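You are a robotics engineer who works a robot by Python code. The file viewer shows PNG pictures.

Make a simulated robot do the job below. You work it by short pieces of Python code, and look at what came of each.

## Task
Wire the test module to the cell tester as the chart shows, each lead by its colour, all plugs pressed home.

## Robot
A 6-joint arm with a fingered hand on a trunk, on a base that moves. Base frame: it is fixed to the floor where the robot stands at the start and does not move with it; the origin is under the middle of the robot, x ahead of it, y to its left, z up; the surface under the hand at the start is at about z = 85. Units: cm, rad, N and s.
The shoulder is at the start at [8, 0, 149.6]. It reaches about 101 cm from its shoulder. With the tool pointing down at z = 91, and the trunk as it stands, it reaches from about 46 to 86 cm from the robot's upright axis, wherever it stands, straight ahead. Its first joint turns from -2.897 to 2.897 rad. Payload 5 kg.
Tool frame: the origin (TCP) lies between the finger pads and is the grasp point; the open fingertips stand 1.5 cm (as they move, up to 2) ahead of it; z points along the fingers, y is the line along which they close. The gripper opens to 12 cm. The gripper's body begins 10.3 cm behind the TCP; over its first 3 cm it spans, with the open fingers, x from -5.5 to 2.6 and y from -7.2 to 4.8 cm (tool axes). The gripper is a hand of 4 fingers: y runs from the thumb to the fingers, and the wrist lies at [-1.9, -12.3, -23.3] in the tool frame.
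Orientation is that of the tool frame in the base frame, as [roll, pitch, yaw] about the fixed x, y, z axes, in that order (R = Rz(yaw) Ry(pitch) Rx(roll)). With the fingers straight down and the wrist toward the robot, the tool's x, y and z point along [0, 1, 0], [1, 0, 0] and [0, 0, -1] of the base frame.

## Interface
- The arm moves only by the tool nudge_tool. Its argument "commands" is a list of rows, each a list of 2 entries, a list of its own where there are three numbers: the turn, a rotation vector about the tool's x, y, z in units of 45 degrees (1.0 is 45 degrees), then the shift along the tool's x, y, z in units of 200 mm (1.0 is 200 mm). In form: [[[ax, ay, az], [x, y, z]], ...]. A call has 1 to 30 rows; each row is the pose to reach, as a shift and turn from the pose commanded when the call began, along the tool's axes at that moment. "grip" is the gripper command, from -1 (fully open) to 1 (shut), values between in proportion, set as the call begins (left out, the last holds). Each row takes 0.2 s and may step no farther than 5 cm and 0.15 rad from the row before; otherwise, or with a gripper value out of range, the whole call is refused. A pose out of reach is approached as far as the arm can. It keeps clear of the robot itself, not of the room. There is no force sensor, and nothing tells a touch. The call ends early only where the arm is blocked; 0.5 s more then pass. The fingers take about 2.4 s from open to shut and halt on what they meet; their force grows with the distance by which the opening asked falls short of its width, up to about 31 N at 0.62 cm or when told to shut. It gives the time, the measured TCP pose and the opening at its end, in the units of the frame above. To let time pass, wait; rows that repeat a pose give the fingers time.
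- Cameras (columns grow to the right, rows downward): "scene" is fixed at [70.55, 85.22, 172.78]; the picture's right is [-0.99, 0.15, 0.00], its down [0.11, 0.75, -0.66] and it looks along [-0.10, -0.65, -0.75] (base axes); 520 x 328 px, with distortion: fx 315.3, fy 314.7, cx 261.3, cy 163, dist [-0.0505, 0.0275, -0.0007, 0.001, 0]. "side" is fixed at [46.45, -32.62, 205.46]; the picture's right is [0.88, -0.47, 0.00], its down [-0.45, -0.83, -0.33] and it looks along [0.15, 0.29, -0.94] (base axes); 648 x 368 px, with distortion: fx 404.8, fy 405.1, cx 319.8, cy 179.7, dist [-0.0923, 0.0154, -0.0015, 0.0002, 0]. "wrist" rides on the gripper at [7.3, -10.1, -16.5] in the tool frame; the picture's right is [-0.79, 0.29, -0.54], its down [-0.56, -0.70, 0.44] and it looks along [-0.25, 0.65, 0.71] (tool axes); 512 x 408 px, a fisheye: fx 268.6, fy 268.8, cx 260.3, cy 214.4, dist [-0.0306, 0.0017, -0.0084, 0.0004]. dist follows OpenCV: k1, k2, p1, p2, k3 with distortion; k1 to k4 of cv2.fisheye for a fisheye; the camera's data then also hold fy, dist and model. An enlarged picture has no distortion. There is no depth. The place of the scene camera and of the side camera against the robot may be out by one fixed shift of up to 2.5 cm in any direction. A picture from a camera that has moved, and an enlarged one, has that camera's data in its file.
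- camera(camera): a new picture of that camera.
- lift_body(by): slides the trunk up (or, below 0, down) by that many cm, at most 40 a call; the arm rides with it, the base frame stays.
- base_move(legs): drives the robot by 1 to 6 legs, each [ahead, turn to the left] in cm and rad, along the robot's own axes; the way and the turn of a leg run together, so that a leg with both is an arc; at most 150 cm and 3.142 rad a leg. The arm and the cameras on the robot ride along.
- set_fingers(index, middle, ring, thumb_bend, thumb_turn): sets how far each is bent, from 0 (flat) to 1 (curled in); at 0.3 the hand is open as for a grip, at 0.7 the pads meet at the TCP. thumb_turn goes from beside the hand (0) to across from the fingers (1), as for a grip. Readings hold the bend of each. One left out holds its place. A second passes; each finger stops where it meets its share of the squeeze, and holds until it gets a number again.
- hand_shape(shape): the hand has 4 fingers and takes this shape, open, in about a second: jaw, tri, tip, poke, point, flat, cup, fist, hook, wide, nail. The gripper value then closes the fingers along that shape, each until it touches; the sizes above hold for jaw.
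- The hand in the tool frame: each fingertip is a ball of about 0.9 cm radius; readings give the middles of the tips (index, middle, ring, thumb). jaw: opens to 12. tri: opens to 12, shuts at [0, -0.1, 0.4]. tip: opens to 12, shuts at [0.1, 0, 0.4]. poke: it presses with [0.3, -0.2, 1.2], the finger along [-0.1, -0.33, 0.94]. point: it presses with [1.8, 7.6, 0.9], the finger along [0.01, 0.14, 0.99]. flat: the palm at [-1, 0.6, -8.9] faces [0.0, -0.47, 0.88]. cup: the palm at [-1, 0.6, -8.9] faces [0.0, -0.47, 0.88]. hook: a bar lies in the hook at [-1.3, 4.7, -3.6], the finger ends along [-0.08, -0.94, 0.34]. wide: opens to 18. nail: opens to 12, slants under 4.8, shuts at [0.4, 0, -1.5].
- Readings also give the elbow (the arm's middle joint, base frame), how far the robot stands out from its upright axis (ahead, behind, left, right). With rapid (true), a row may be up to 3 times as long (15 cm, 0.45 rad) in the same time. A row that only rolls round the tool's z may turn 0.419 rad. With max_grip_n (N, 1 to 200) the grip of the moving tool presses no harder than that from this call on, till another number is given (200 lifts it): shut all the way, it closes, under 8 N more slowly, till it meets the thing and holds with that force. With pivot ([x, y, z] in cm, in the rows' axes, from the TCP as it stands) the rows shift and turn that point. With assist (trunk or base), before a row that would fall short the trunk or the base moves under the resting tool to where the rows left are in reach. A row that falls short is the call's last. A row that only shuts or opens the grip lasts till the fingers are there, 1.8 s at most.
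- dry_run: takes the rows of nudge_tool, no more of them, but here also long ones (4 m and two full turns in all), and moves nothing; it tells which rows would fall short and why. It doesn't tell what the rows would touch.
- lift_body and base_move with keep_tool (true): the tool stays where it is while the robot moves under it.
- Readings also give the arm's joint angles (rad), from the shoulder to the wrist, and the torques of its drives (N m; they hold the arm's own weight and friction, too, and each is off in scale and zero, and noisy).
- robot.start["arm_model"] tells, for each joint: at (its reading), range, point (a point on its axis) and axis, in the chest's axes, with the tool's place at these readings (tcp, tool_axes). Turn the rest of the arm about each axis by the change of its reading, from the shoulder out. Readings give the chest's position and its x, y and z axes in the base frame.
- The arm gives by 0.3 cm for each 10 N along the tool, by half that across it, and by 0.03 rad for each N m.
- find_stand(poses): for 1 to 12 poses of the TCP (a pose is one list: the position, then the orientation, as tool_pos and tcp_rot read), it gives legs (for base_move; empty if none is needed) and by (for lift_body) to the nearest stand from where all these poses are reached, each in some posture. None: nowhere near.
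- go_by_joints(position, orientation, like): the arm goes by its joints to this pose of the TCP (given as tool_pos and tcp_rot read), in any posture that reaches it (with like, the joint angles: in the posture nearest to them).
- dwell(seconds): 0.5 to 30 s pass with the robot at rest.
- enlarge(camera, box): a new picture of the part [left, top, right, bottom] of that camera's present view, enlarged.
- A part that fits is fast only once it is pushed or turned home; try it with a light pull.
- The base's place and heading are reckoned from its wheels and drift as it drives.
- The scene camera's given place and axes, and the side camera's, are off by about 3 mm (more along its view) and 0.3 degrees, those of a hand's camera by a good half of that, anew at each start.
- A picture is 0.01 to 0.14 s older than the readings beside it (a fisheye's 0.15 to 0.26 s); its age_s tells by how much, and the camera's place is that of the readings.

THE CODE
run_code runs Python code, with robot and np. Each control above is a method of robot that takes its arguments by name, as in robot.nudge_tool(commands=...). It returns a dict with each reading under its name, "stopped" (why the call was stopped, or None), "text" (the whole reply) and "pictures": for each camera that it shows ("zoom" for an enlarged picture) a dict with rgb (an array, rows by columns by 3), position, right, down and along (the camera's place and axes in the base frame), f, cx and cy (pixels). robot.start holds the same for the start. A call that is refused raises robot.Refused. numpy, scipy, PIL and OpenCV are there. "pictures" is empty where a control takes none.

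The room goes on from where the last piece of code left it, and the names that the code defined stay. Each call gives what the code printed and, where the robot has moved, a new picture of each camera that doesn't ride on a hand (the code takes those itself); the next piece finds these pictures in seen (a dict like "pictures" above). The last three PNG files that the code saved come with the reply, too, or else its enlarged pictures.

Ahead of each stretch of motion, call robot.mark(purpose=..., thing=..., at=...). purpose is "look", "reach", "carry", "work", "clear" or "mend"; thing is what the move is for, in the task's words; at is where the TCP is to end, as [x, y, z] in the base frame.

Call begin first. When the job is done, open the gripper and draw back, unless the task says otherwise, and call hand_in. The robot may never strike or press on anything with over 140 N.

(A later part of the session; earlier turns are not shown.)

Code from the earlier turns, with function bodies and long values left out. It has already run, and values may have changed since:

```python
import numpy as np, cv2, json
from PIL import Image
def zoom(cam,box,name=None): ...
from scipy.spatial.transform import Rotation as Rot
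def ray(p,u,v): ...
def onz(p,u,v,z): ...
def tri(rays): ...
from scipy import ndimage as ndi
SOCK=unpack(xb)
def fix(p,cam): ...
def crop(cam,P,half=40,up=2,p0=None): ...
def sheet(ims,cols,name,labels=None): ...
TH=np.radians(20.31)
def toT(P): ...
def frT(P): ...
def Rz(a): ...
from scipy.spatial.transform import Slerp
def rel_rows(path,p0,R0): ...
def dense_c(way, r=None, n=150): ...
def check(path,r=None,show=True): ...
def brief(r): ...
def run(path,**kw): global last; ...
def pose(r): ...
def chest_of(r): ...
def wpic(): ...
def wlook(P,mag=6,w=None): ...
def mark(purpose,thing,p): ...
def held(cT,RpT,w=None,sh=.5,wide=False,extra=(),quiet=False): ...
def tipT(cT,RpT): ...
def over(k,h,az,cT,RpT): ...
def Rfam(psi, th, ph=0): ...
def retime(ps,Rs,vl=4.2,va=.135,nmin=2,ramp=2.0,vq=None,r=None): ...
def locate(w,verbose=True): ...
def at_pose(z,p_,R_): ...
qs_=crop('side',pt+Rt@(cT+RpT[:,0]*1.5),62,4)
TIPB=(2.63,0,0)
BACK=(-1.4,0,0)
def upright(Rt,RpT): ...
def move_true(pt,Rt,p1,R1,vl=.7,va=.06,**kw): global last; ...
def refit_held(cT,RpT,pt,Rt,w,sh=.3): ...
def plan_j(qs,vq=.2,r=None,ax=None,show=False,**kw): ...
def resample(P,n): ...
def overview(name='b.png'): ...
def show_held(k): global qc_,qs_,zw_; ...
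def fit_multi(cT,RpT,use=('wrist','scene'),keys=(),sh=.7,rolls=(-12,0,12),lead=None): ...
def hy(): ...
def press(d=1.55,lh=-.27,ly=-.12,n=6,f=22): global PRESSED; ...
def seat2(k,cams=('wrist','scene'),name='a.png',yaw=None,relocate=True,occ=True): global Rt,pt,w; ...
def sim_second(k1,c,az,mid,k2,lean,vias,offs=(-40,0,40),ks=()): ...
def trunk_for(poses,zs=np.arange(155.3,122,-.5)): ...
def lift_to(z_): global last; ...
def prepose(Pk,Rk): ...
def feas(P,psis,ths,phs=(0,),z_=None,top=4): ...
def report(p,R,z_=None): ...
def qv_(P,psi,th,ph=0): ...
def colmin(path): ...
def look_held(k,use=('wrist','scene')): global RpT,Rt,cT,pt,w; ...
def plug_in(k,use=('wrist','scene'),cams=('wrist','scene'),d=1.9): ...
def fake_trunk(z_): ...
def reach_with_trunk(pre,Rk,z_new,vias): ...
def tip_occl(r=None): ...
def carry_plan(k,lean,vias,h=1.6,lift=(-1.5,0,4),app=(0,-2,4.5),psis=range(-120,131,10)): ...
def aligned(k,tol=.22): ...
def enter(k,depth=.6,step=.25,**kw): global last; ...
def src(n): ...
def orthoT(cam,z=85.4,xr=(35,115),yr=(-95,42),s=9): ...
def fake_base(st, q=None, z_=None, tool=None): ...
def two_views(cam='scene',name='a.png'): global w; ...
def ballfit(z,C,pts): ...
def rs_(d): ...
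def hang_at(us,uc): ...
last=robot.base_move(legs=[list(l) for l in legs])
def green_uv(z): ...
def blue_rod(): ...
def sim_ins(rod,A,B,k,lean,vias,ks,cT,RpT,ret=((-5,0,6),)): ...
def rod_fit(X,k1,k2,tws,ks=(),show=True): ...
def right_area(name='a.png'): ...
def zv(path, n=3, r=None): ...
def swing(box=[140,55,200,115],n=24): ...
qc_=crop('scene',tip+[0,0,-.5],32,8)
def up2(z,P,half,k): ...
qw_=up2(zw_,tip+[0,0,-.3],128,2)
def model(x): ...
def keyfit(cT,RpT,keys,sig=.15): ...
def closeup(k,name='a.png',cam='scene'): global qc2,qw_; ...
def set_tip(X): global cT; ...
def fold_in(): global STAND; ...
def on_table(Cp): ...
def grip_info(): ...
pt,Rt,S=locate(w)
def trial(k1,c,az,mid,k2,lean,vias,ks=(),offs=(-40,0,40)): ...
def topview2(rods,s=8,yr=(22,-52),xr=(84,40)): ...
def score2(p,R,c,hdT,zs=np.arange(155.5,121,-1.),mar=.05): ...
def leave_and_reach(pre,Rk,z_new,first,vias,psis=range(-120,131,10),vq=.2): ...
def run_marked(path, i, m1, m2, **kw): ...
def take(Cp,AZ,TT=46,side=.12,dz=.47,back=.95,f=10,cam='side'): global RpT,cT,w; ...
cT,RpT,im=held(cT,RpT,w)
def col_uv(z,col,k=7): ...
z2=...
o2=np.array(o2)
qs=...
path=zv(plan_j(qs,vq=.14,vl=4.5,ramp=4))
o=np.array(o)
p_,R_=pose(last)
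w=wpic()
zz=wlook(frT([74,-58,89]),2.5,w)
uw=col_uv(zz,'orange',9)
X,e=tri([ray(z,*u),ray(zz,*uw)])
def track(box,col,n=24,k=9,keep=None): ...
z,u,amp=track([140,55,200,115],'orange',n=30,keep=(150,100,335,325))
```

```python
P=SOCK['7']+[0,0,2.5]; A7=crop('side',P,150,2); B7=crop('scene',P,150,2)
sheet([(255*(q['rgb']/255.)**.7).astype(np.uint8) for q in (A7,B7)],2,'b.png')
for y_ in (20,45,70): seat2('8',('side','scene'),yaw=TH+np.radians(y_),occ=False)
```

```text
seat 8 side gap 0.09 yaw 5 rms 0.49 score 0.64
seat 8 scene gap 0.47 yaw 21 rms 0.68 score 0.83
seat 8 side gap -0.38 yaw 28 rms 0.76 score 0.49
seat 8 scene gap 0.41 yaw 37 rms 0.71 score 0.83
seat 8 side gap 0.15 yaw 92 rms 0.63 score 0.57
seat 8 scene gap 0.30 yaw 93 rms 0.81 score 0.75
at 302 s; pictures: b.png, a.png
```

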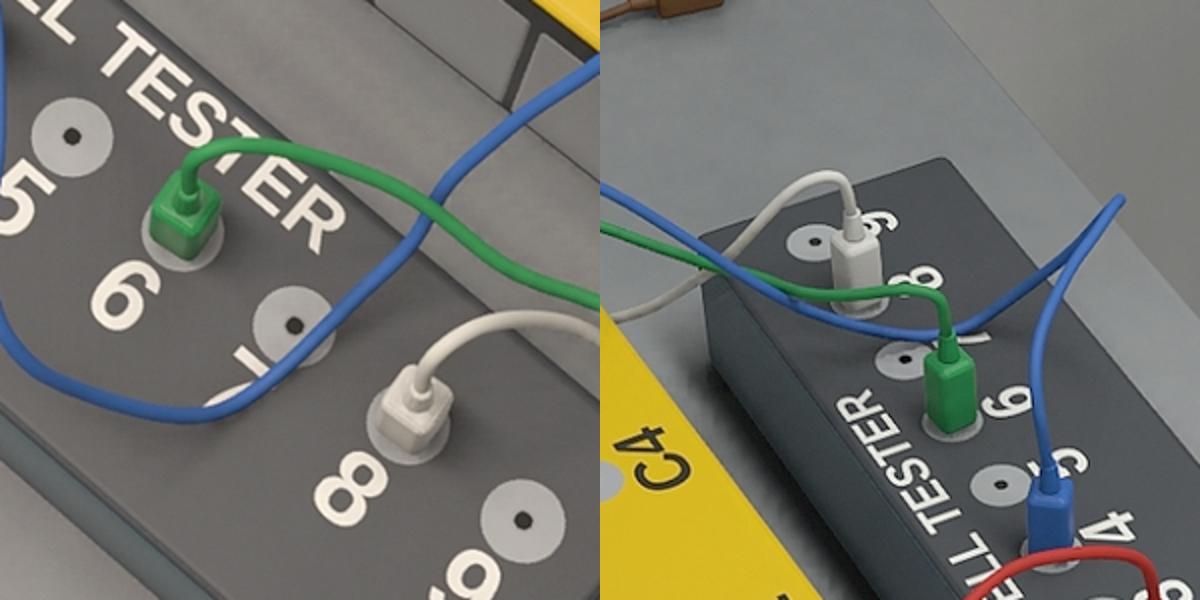

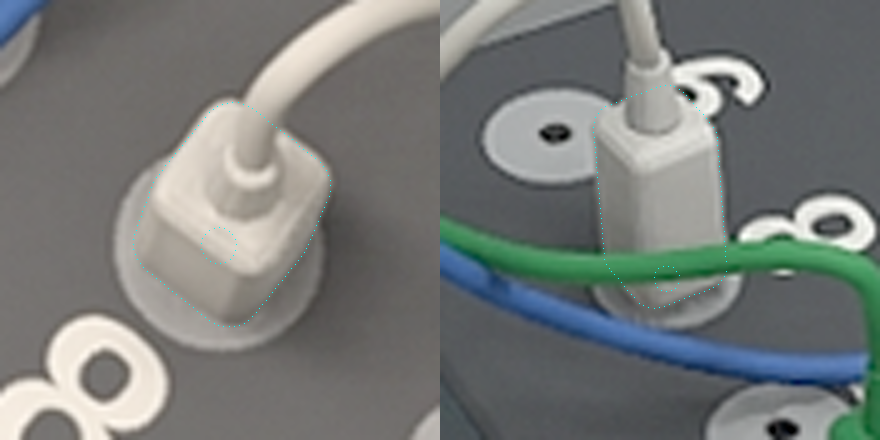

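```python
def cord3d(zA,ptsA,zB,ptsB):
    B=resample(np.c_[np.array(ptsB,float),np.zeros(len(ptsB))],300)[0][:,:2]; RB=[ray(zB,*u) for u in B]; o=[]
    for u in ptsA:
        ra=ray(zA,*u); c=[tri([ra,rb_]) for rb_ in RB]; e=np.array([x[1][0] for x in c])
        loc=[j for j in range(len(e)) if e[j]<.06 and e[j]<=e[max(j-1,0)] and e[j]<=e[min(j+1,len(e)-1)]]
        print(u,[toT(c[j][0]).round(2).tolist() for j in loc])
print('blue'); cord3d(A7,[(500,128),(430,215),(400,258),(350,300),(310,345),(260,392),(200,417),(100,398),(25,355),(2,310)],B7,[(0,188),(60,224),(120,265),(190,303),(260,326),(320,334),(380,323),(440,282),(500,220),(520,200)])
print('green'); cord3d(A7,[(240,146),(300,155),(380,183),(430,210),(490,255),(560,290)],B7,[(0,228),(60,250),(120,270),(180,290),(240,296),(300,291),(335,295)])
```

```text
blue
(500, 128) [[60.47, -35.75, 96.29]]
(430, 215) [[58.31, -35.64, 94.04]]
(400, 258) [[57.26, -35.69, 93.1]]
(350, 300) [[55.87, -35.38, 92.27]]
(310, 345) [[54.54, -35.3, 91.54]]
(260, 392) [[52.96, -35.11, 91.11]]
(200, 417) [[51.4, -34.47, 91.69]]
(100, 398) [[49.66, -32.73, 94.63]]
(25, 355) [[48.77, -31.12, 97.4]]
(2, 310) [[49.05, -30.18, 98.38]]
green
(240, 146) [[55.99, -31.49, 96.63]]
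(300, 155) [[56.9, -32.62, 96.06]]
(380, 183) [[57.86, -34.36, 95.11]]
(430, 210) [[58.29, -35.61, 94.52]]
(490, 255) [[58.59, -37.31, 93.72]]
(560, 290) [[59.17, -39.07, 93.23]]
at 302 s; pictures: none, as the robot has not moved
```

```python
way=[(frT(P),Rfam(a,b,c)) for P,a,b,c in (((69,-55.4,128.5),52,-46,-6),((64.5,-55,127),54,-46,-6),((59.5,-55.2,125),57,-46,-6),((54.7,-55.6,121.2),61,-45,-6),((52.3,-54.6,115),66,-44,-4),((52,-50.5,110.5),72,-44,-2))]
path=zv(retime(*dense_c(way),vl=2.4,ramp=3,vq=.14)); check(path); print(colmin(path))
mark('carry','orange lead, laying its free plug on the table',path[-1][0]); run(path); RS,RC_=right_area()
```

```text
rows 20 joint margin 0.15 at 14 max dq 0.06 {'table': 24.9, 'mod': 19.7, 'tes': 19.3, 'chart': 27.6, 'arm': 31.5} q end [ 0.23  0.27  0.    1.75  1.04 -1.85 -2.21]
11.7
t 306.0 T [ 51.88 -50.48 110.4 ] gap 0.97 tips [0.21, 1.18, 0.52] [0.32, -1.58, 0.36] q [0.23, 0.264, 0.0, 1.749, 1.042, -1.852, -2.208] stopped None
  err [-0.12  0.02 -0.1 ] [0.004 0.001 0.004]
at 306 s; pictures: scene, side, a.png
```

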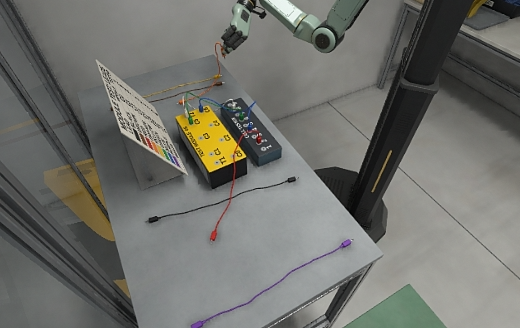

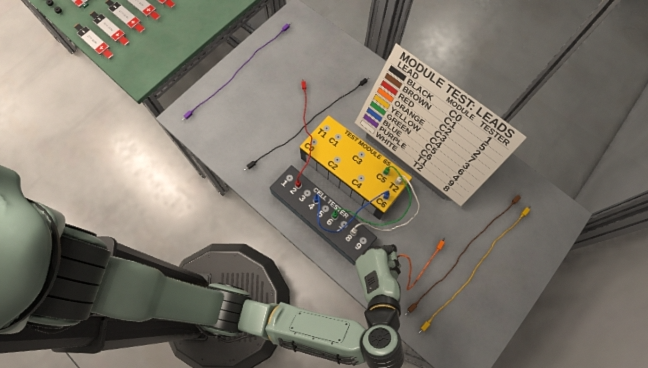

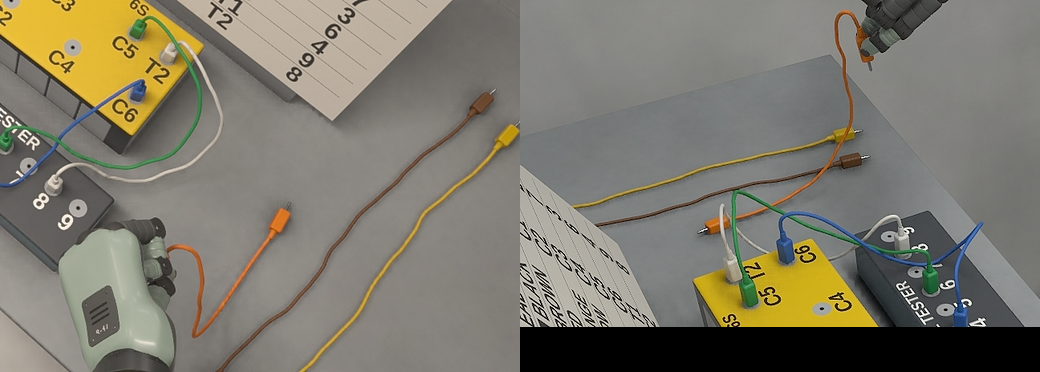

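```python
w=wpic(); cT,RpT,_=held(cT,RpT,w)
pe,Re=over('7',1.9,182,cT,RpT)
way=[(frT([52.5,-43,107.5]),Rfam(80,-45,-1)),(pe+frT([-.3,-1.2,7.5]),Re),(pe+frT([0,0,3.5]),Re),(pe,Re)]
path=retime(*dense_c(way),vl=2.6,ramp=3,vq=.14); check(path); print(colmin(path),report(*over('7',-1.4,182,cT,RpT)))
mark('carry','orange plug to tester socket 7',pe); run(path)
look_held('7'); overview()
```

```text
held c [ 0.46 -0.22  1.32] pitch 36.1 yaw 0.9 roll 1.8 rms 0.46 score 0.94
rows 13 joint margin 0.16 at 1 max dq 0.09 {'table': 11.1, 'mod': 9.3, 'tes': 5.2, 'chart': 29.3, 'arm': 20.2} q end [ 0.03  0.02  0.    1.59  1.07 -1.66 -2.74]
8.5 q [ 0.03  0.03  0.    1.48  1.07 -1.61 -2.83] m 0.17 col 8.7 {'table': 7.8, 'mod': 9.0, 'tes': 1.9, 'chart': 28.6, 'arm': 17.4}{'blue': -0.9, 'white': 1.2}
t 309.0 T [ 53.93 -34.58  97.01] gap 0.81 tips [0.21, 1.18, 0.52] [0.24, -1.58, 0.42] q [0.026, 0.017, 0.0, 1.595, 1.072, -1.651, -2.733] stopped None
  err [-0.05 -0.14  0.18] [ 0.002  0.003 -0.005]
locate dT [-0.03  0.08  0.08] [-0.001 -0.    -0.   ] {'1': 0.006, '3': 0.008, '5': 0.003, '9': 0.003}
refit c [ 0.45 -0.25  1.33] moved [-0.01 -0.02  0.01] pitch 36.6 yaw -0.3 rms 0.42 score 0.93
multi c [ 0.5  -0.33  1.18] pitch 36.6 yaw -0.2 roll 0.7 rms 0.46 key err []
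tip - socket (T) [-0.2  -0.22  2.21] axis [ 0.008 -0.016 -1.   ]
model: wrist tip [169. 213.] side back [762. 219.] scene tip ball [1259.  317.]
at 309 s; pictures: scene, side, a.png, b.png
```

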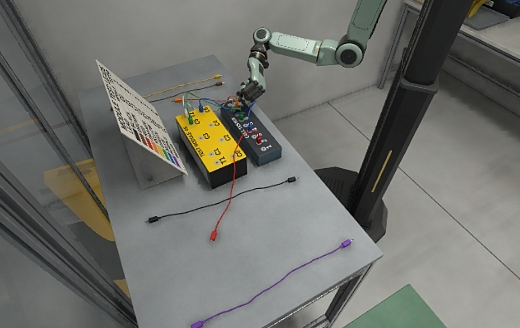

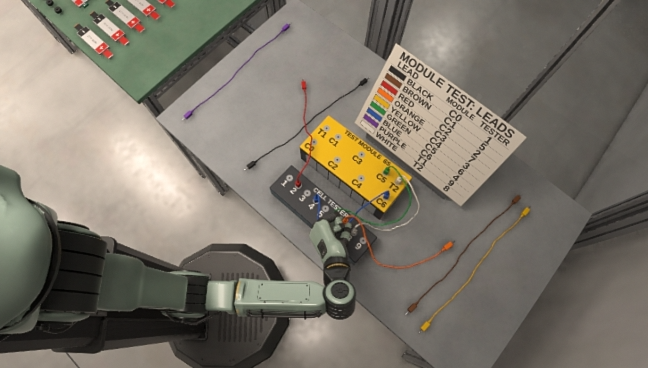

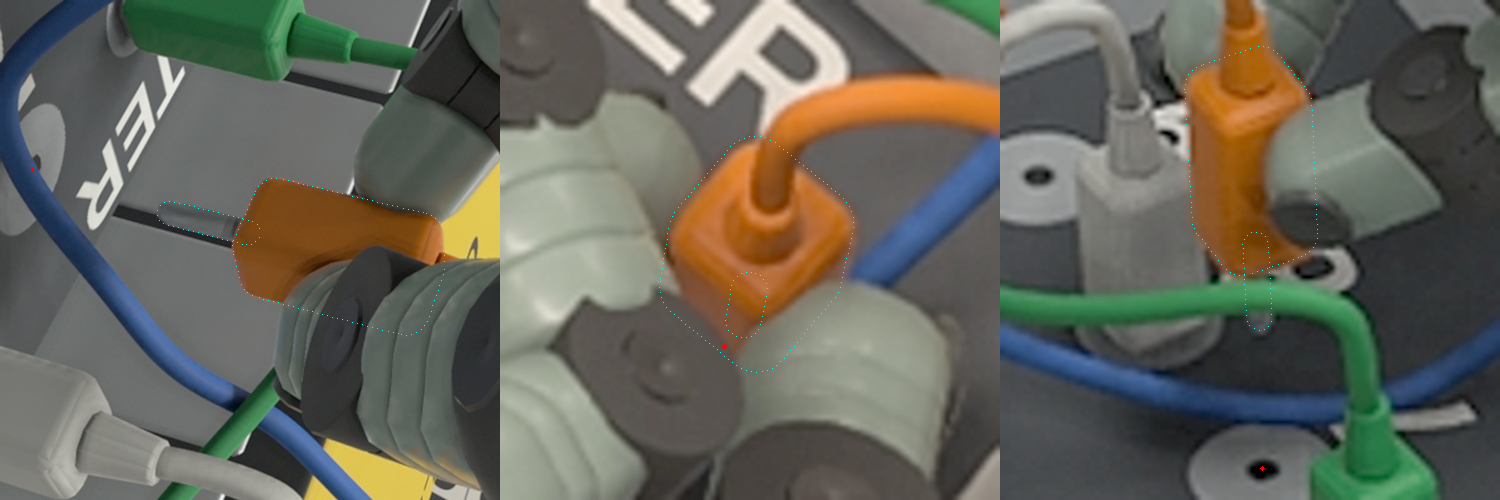

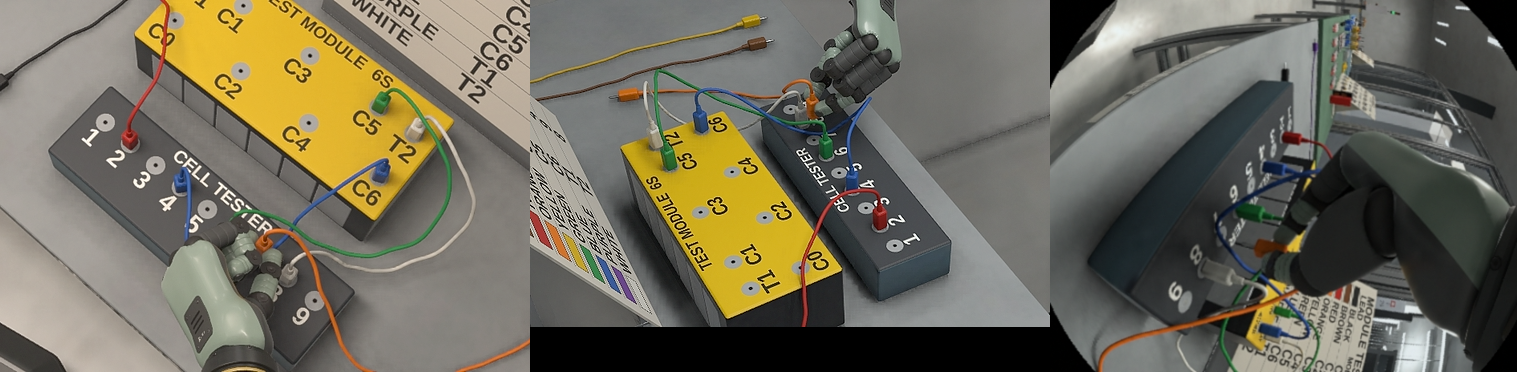

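```python
R1=upright(Rt,RpT); p1=SOCK['7']+frT([0,.08,.42])-R1@tipT(cT,RpT); move_true(pt,Rt,p1,R1)
w=wpic(); pt,Rt,S=locate(w); cT,RpT=fit_multi(cT,RpT,('wrist','scene'),rolls=(0,)); show_held('7'); Image.open('a.png').save('c.png'); closeup('7','b.png')
def wide(k,name='a.png'):
    global A7,B7,W7
    P=SOCK[k]+[0,0,2.]; p_,R_=pose(last); A7=crop('side',P,128,2); B7=crop('scene',P,128,2); W7=at_pose(wlook(p_+R_@Rt.T@(P-pt),3,w),pt,Rt)
    sheet([(255*(q['rgb'][:512,:512]/255.)**.65).astype(np.uint8) for q in (W7,A7,B7)],3,name)
wide('7')
```

```text
t 310.4 T [ 54.34 -34.18  95.08] gap 0.82 tips [0.21, 1.18, 0.52] [-0.01, -1.6, 0.35] q [0.017, 0.028, 0.0, 1.529, 1.073, -1.627, -2.761] stopped None
  tq [0.08, 10.86, -0.62, 9.3, 2.1, -0.14, 0.15]
locate dT [-0.07 -0.1   0.14] [-0.003 -0.001  0.   ] {'1': 0.006, '3': 0.005, '5': 0.004, '9': 0.002}
multi c [ 0.46 -0.55  1.  ] pitch 43.5 yaw 8.6 roll 12.8 rms 0.90 key err []
tip - socket (T) [0.32 0.28 0.53] axis [ 0.11   0.155 -0.982]
model: wrist tip [179. 206.] side back [769. 250.] scene tip ball [1261.  311.]
tip - socket [0.32 0.28 0.53] axis [ 0.11   0.155 -0.982]
at 310 s; pictures: scene, side, c.png, b.png, a.png
```

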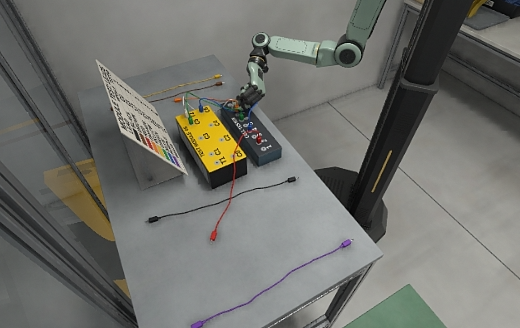

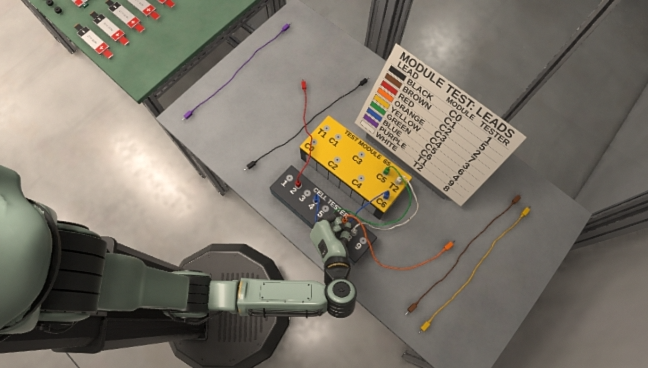

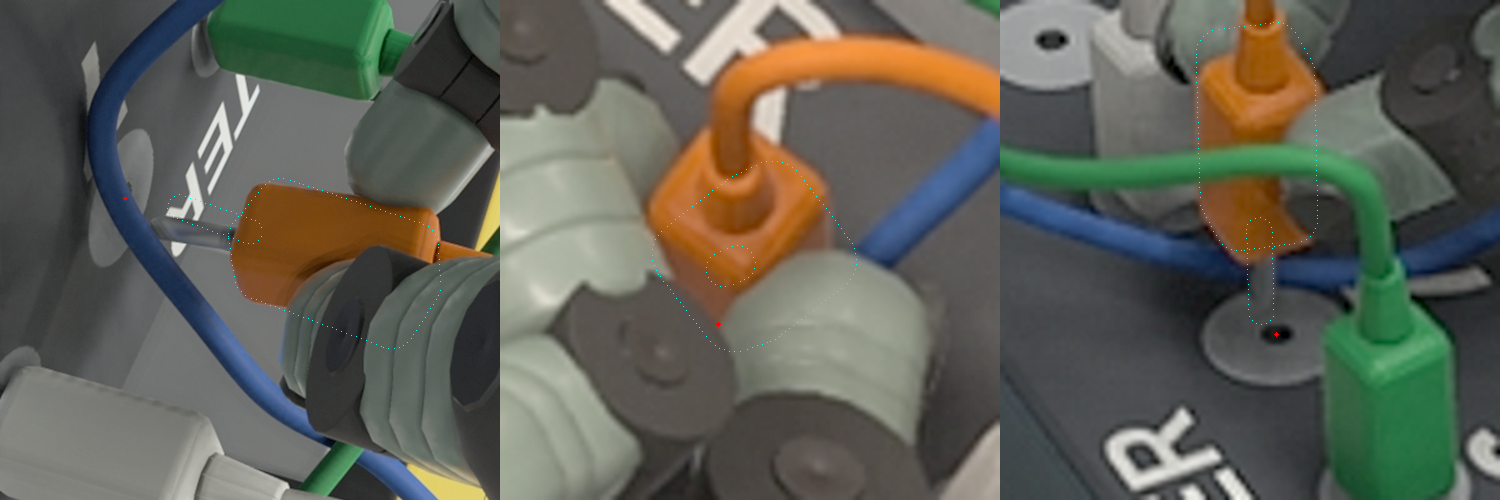

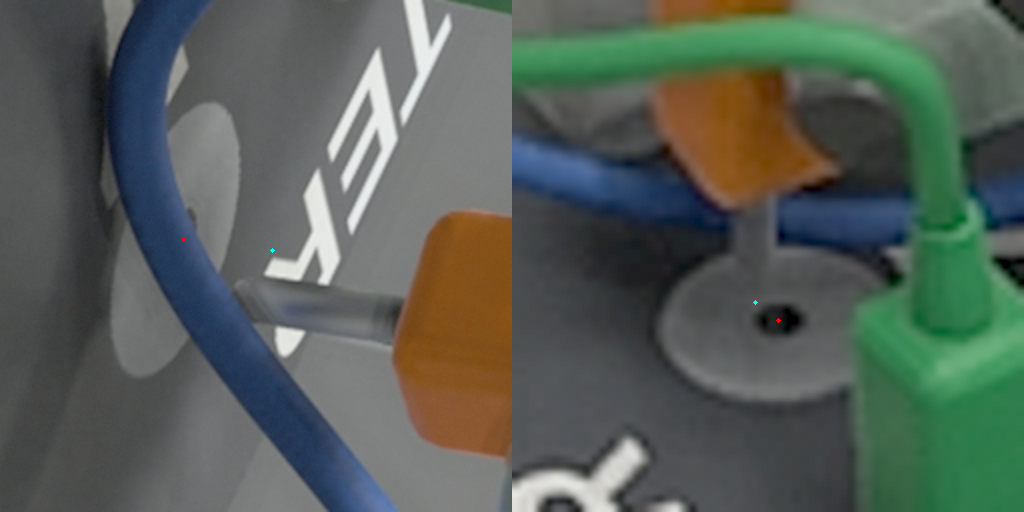

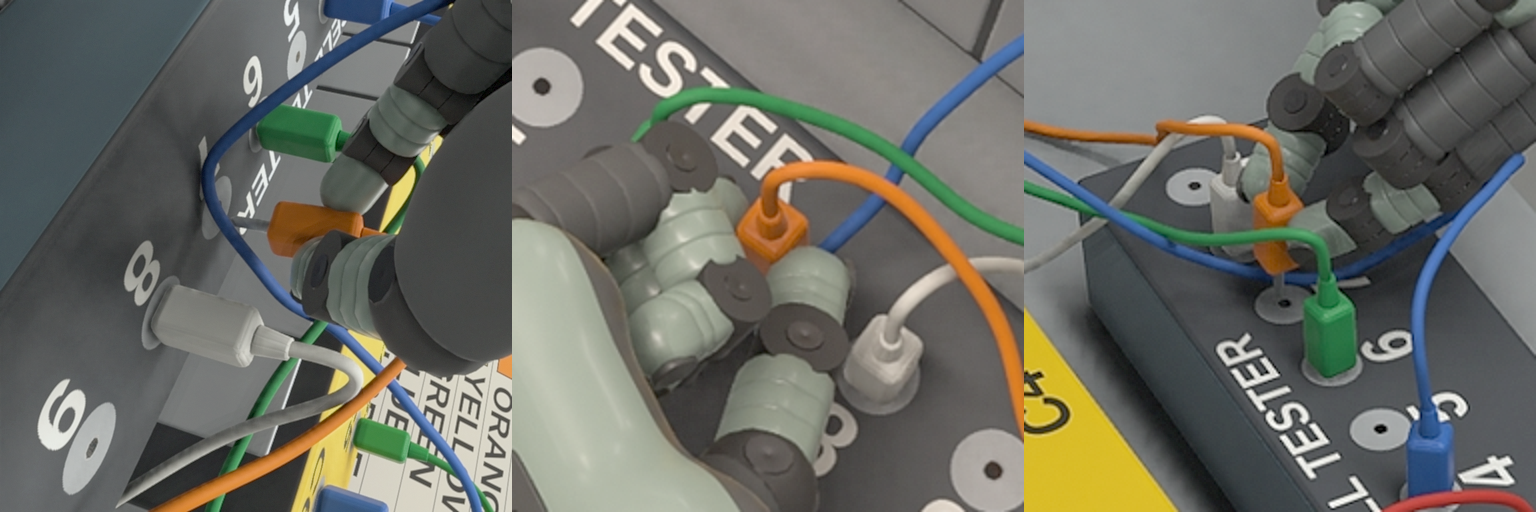

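```python
cT=np.array([.5,-.33,1.18]); RpT=Rot.from_euler('y',-np.radians(36.6)).as_matrix()@np.diag([1,-1,-1.])
cT,RpT,_=refit_held(cT,RpT,pt,Rt,w,sh=.5)
cT,RpT=keyfit(cT,RpT,[(qw_,(258,302),TIPB),(qw_,(412,323),(1.4,0,0)),(qc2,(752-512,272),TIPB),(qc_,(262,76),BACK),(qs_,(241,216),BACK)])
show_held('7'); print(cT, np.degrees(np.arctan2(RpT[2,0],RpT[0,0])))
print('blue'); cord3d(qw_,[(137,120),(145,190),(180,255),(215,308),(260,375),(310,445)],qc2,[(0,163),(100,190),(200,211),(300,221),(400,223),(480,213),(511,200)])
```

```text
refit c [ 0.38 -0.36  1.15] moved [-0.12 -0.03 -0.03] pitch 39.0 yaw -4.4 rms 0.51 score 0.90
key res [0.09 0.05 0.09 0.09 0.06]
tip - socket (T) [ 0.26 -0.15  0.38] axis [ 0.065 -0.057 -0.996]
model: wrist tip [168. 224.] side back [751. 221.] scene tip ball [1262.  317.]
[ 0.501 -0.386  1.113] 40.48318232636704
blue
(137, 120) [[52.92, -34.93, 91.14]]
(145, 190) [[53.47, -35.12, 91.17]]
(180, 255) [[54.05, -35.2, 91.36]]
(215, 308) [[54.55, -35.25, 91.56]]
(260, 375) [[55.17, -35.34, 91.84]]
(310, 445) [[55.78, -35.45, 92.18]]
at 310 s; pictures: a.png
```

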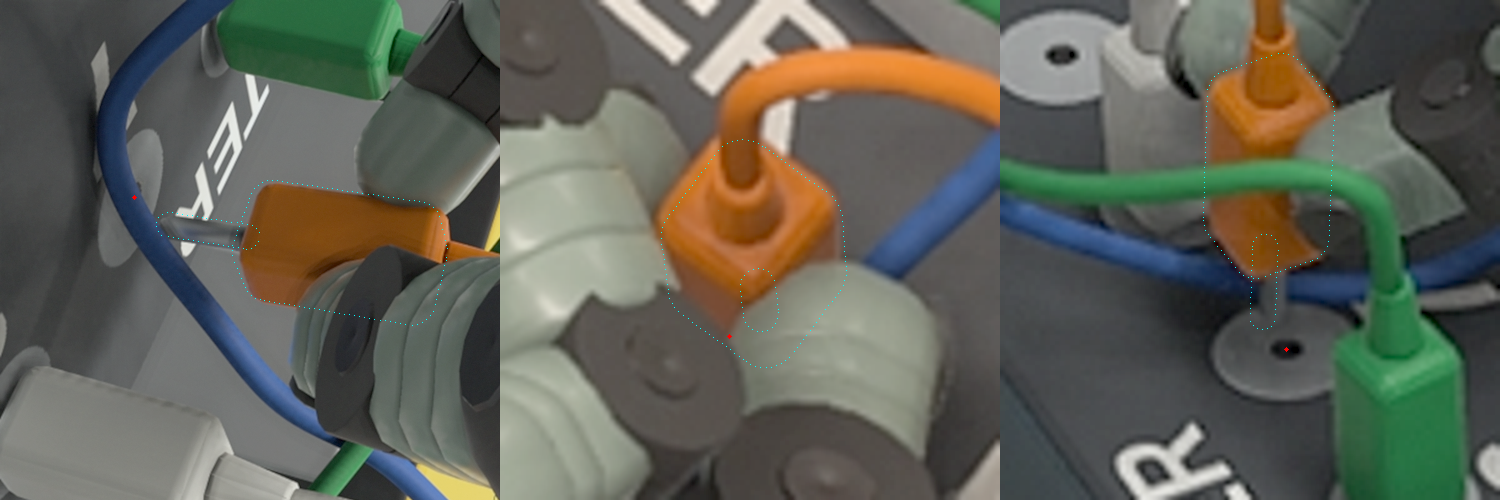

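```python
R1=Rz(np.radians(2))@upright(Rt,RpT); tT=tipT(cT,RpT); at=lambda x,y,h:(SOCK['7']+frT([x,y,h])-R1@tT,R1)
Rh=Slerp([0,1],Rot.from_matrix([Rt,R1]))(.5).as_matrix()
rows=[(SOCK['7']+frT([.05,-.1,.33])-Rh@tT,Rh),at(-.15,-.3,.27),at(-.25,-.8,.25),at(-.25,-1.25,.25),at(-.2,-1.0,.27),at(-.1,-.45,.3),at(0,0,.3)]
mark('work','blue cord, swept aside from socket 7',rows[-1][0]); last=robot.nudge_tool(commands=rel_rows(rows,pt,Rt)); brief(last)
w=wpic(); pt,Rt,S=locate(w); cT,RpT,_=refit_held(cT,RpT,pt,Rt,w,sh=.4); show_held('7'); Image.open('a.png').save('c.png'); closeup('7','b.png'); wide('7')
```

```text
t 312.1 T [ 54.21 -34.27  95.08] gap 0.82 tips [0.21, 1.18, 0.52] [-0.01, -1.6, 0.35] q [0.014, 0.079, 0.0, 1.48, 1.063, -1.693, -2.702] stopped None
locate dT [-0.13 -0.37  0.11] [-0.002 -0.001  0.002] {'1': 0.004, '3': 0.005, '5': 0.005, '7': 0.01, '9': 0.009}
refit c [ 0.42 -0.39  1.08] moved [-0.09 -0.01 -0.03] pitch 40.5 yaw -3.7 rms 0.51 score 0.84
tip - socket (T) [-0.13 -0.3   0.36] axis [ 0.001 -0.007 -1.   ]
model: wrist tip [167. 222.] side back [761. 220.] scene tip ball [1258.  313.]
tip - socket [-0.13 -0.3   0.36] axis [ 0.001 -0.007 -1.   ]
at 312 s; pictures: scene, side, c.png, b.png, a.png
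```

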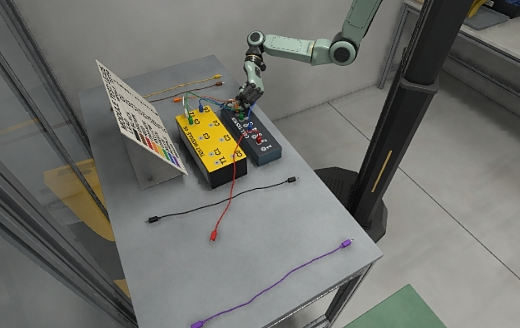

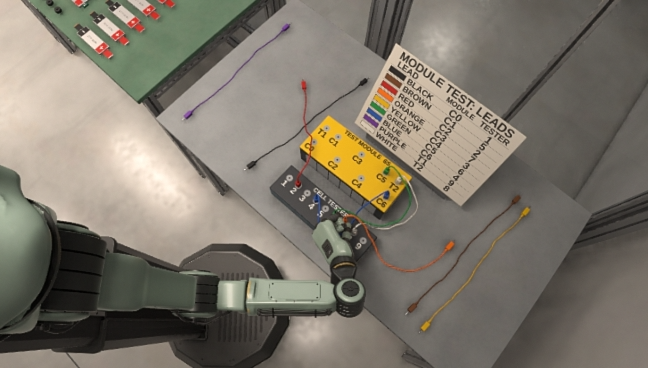

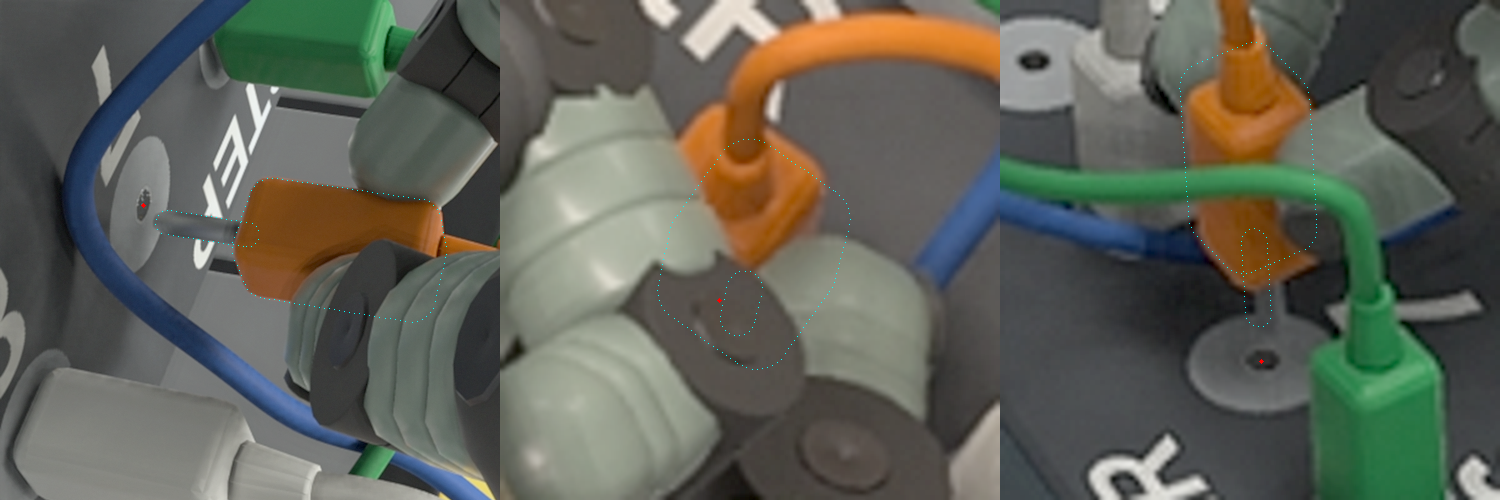

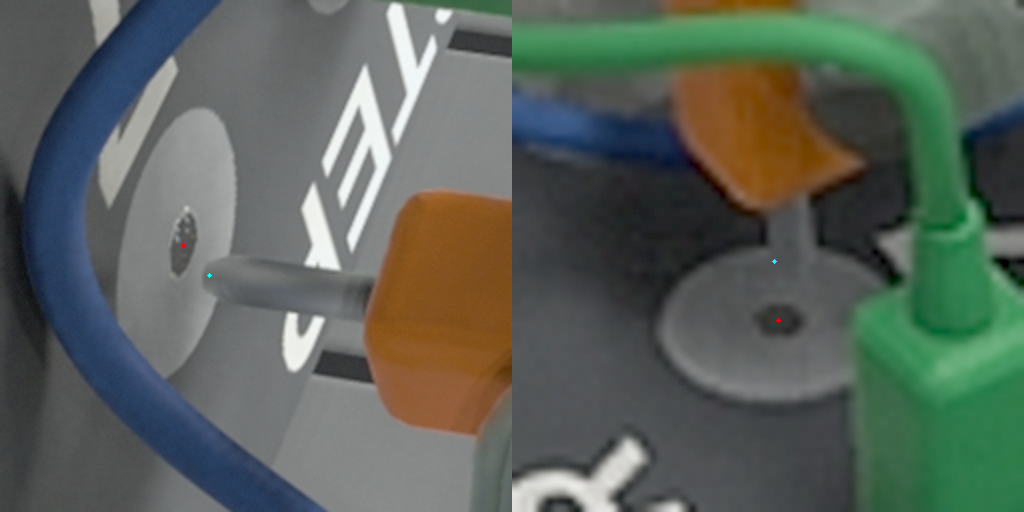

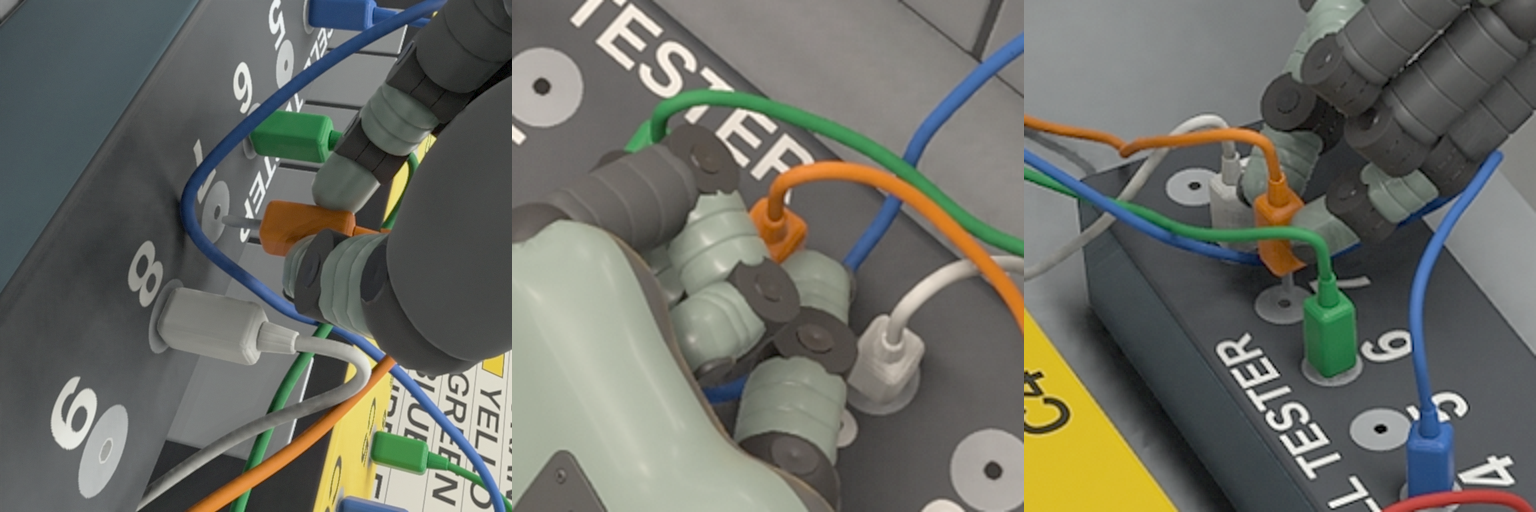

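```python
def settle_look(k,sh=.3):
    global last,w,pt,Rt,cT,RpT
    last=robot.dwell(seconds=.5); brief(last)
    w=wpic(); pt,Rt,S=locate(w); cT,RpT,_=refit_held(cT,RpT,pt,Rt,w,sh=sh); show_held(k); closeup(k,'b.png')
settle_look('7')
```

```text
t 312.6 T [ 54.21 -34.31  95.1 ] gap 0.82 tips [0.21, 1.18, 0.52] [-0.01, -1.6, 0.35] q [0.016, 0.079, 0.0, 1.48, 1.065, -1.693, -2.702] stopped None
locate dT [-0.1  -0.06  0.08] [-0.002 -0.001  0.001] {'1': 0.003, '3': 0.001, '5': 0.006, '7': 0.007, '9': 0.003}
refit c [ 0.41 -0.39  1.08] moved [-0.  0. -0.] pitch 40.4 yaw -3.8 rms 0.56 score 0.86
tip - socket (T) [-0.09 -0.04  0.36] axis [ 0.004 -0.008 -1.   ]
model: wrist tip [167. 222.] side back [762. 219.] scene tip ball [1259.  314.]
tip - socket [-0.09 -0.04  0.36] axis [ 0.004 -0.008 -1.   ]
at 313 s; pictures: scene, side, a.png, b.png
```

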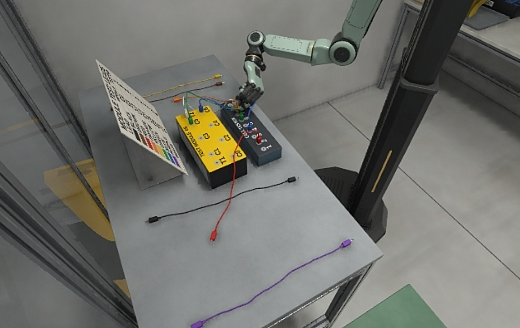

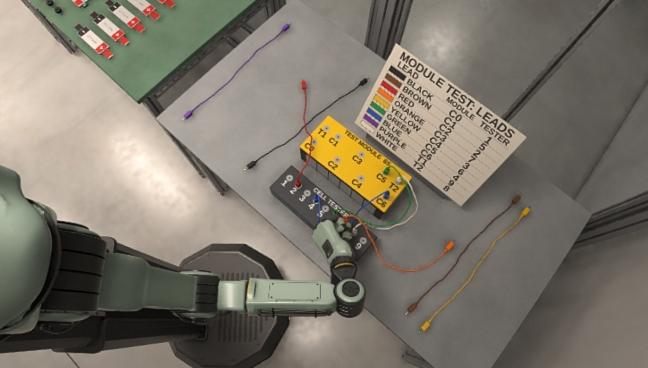

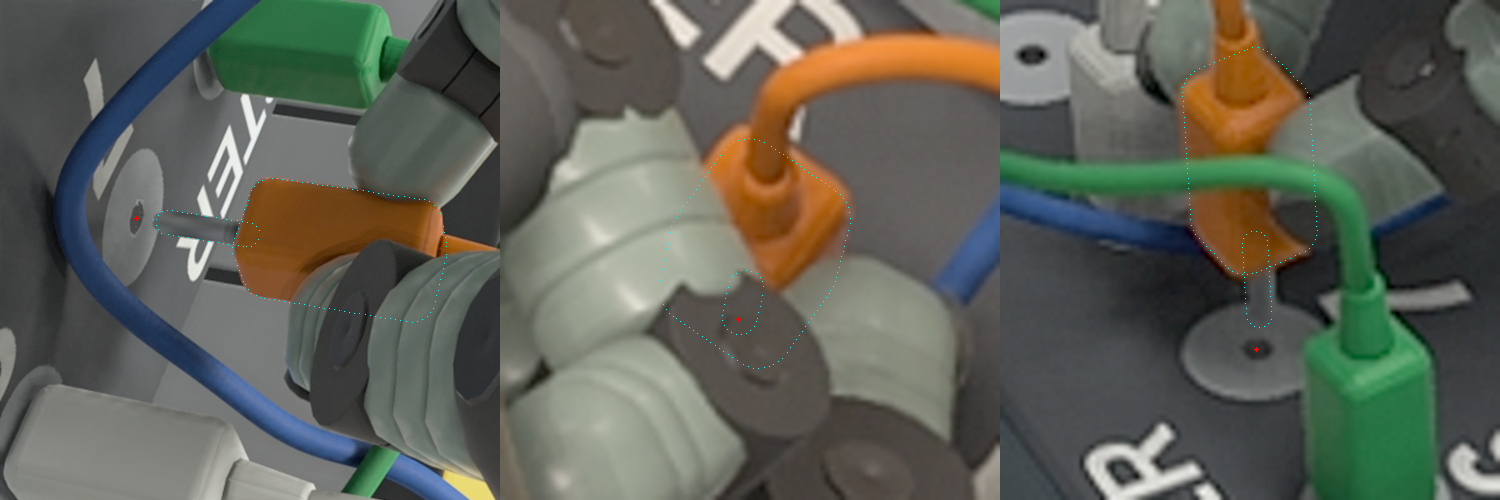

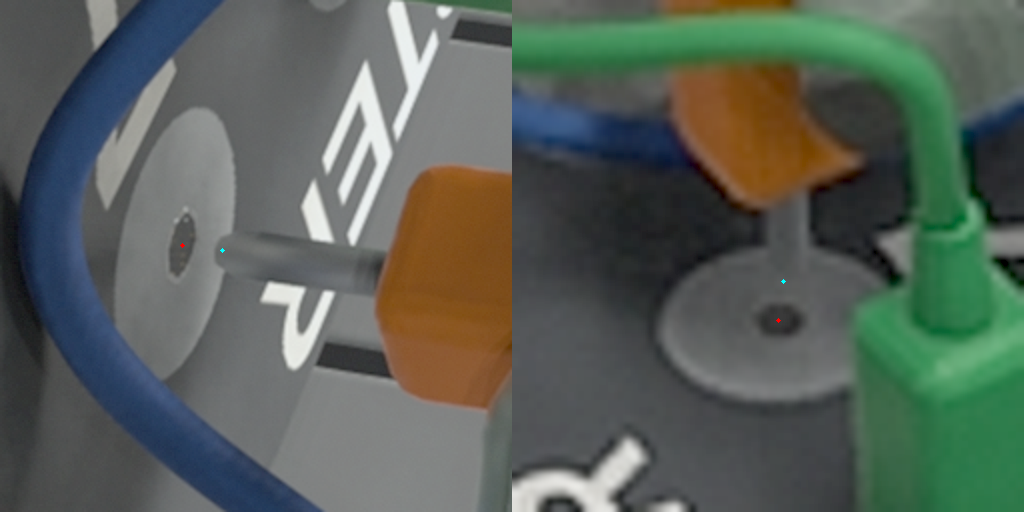

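```python
cT,RpT=keyfit(cT,RpT,[(qw_,(238,252),TIPB),(qw_,(395,277),(1.4,0,0)),(qc2,(791-512,263),TIPB),(qc_,(240,82),BACK),(qs_,(268,212),BACK)])
print(toT(pt+Rt@tipT(cT,RpT)-SOCK['7']),toT(Rt@RpT[:,0]))
enter('7',.7); w=wpic(); pt,Rt,S=locate(w); cT,RpT,_=refit_held(cT,RpT,pt,Rt,w); show_held('7'); closeup('7','b.png')
```

```text
key res [0.02 0.01 0.01 0.01 0.01]
[-0.174 -0.08   0.335] [-0.038 -0.016 -0.999]
t 314.7 T [ 54.22 -34.27  94.15] gap 0.82 tips [0.21, 1.18, 0.52] [0.06, -1.48, 0.28] q [0.03, 0.08, 0.0, 1.424, 1.096, -1.679, -2.773] stopped None
locate dT [-0.13  0.02  0.14] [-0.003 -0.001  0.   ] {'1': 0.003, '3': 0.003, '5': 0.001, '9': 0.002}
refit c [ 0.32 -0.36  1.06] moved [-0.09  0.05 -0.06] pitch 39.2 yaw -6.5 rms 0.53 score 0.81
tip - socket (T) [ 0.04  0.03 -0.42] axis [ 0.027 -0.04  -0.999]
model: wrist tip [166. 226.] side back [756. 222.] scene tip ball [1261.  316.]
tip - socket [ 0.04  0.03 -0.42] axis [ 0.027 -0.04  -0.999]
at 315 s; pictures: scene, side, a.png, b.png
```

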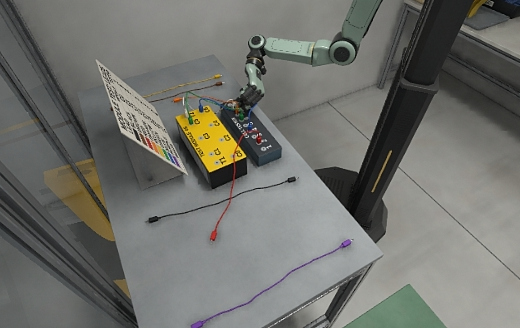

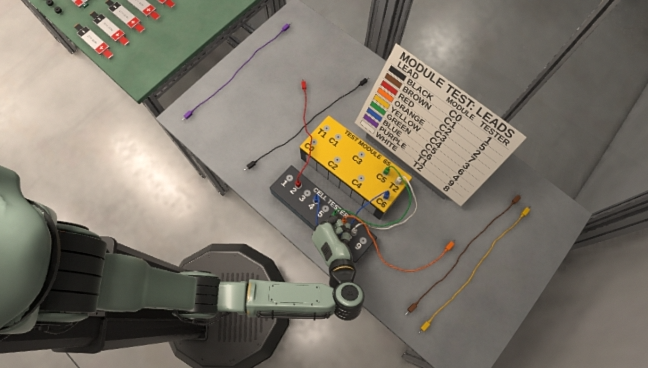

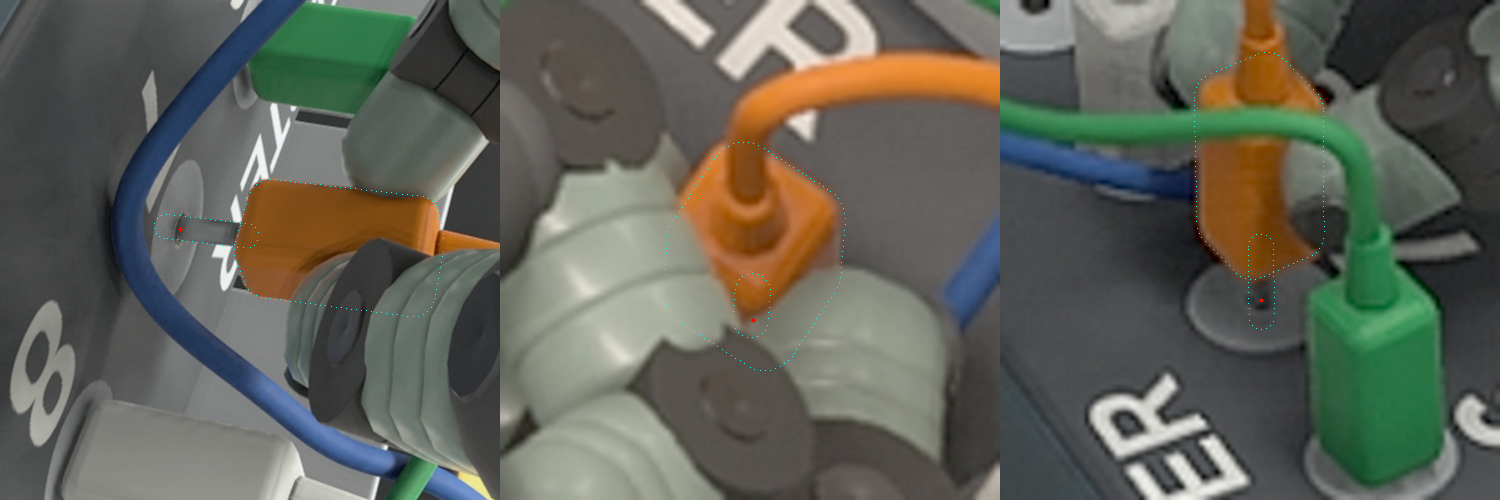

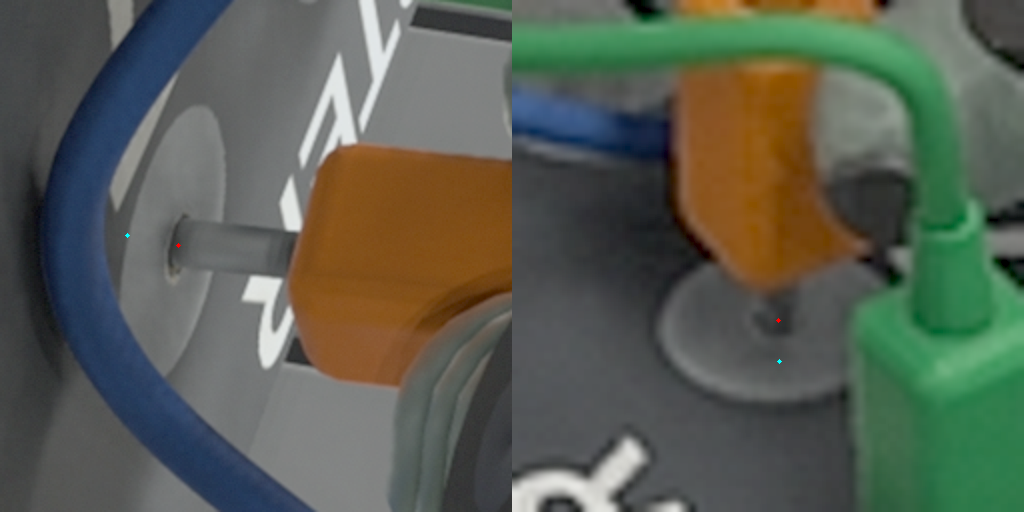

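```python
press(1.9,n=7); g=seat2('7',('wrist','scene')); print(g); closeup('7','b.png'); wide('7','c.png')
```

```text
t 316.4 T [ 54.22 -34.51  92.68] gap 0.8 tips [0.21, 1.18, 0.52] [-0.38, -1.4, 0.27] q [0.031, 0.096, 0.0, 1.358, 1.098, -1.658, -2.819] stopped None
  tq [-1.21, 8.28, -0.64, 4.74, -1.0, 1.22, 0.37]
seat 7 wrist gap 0.17 yaw 102 rms 0.80 score 1.00
seat 7 scene gap -0.08 yaw 104 rms 0.60 score 1.00
[np.float64(0.17278327019661185), np.float64(-0.07807048302786018)]
tip - socket [ 0.1  -0.11 -1.59] axis [ 0.032 -0.037 -0.999]
at 316 s; pictures: scene, side, a.png, b.png, c.png
```

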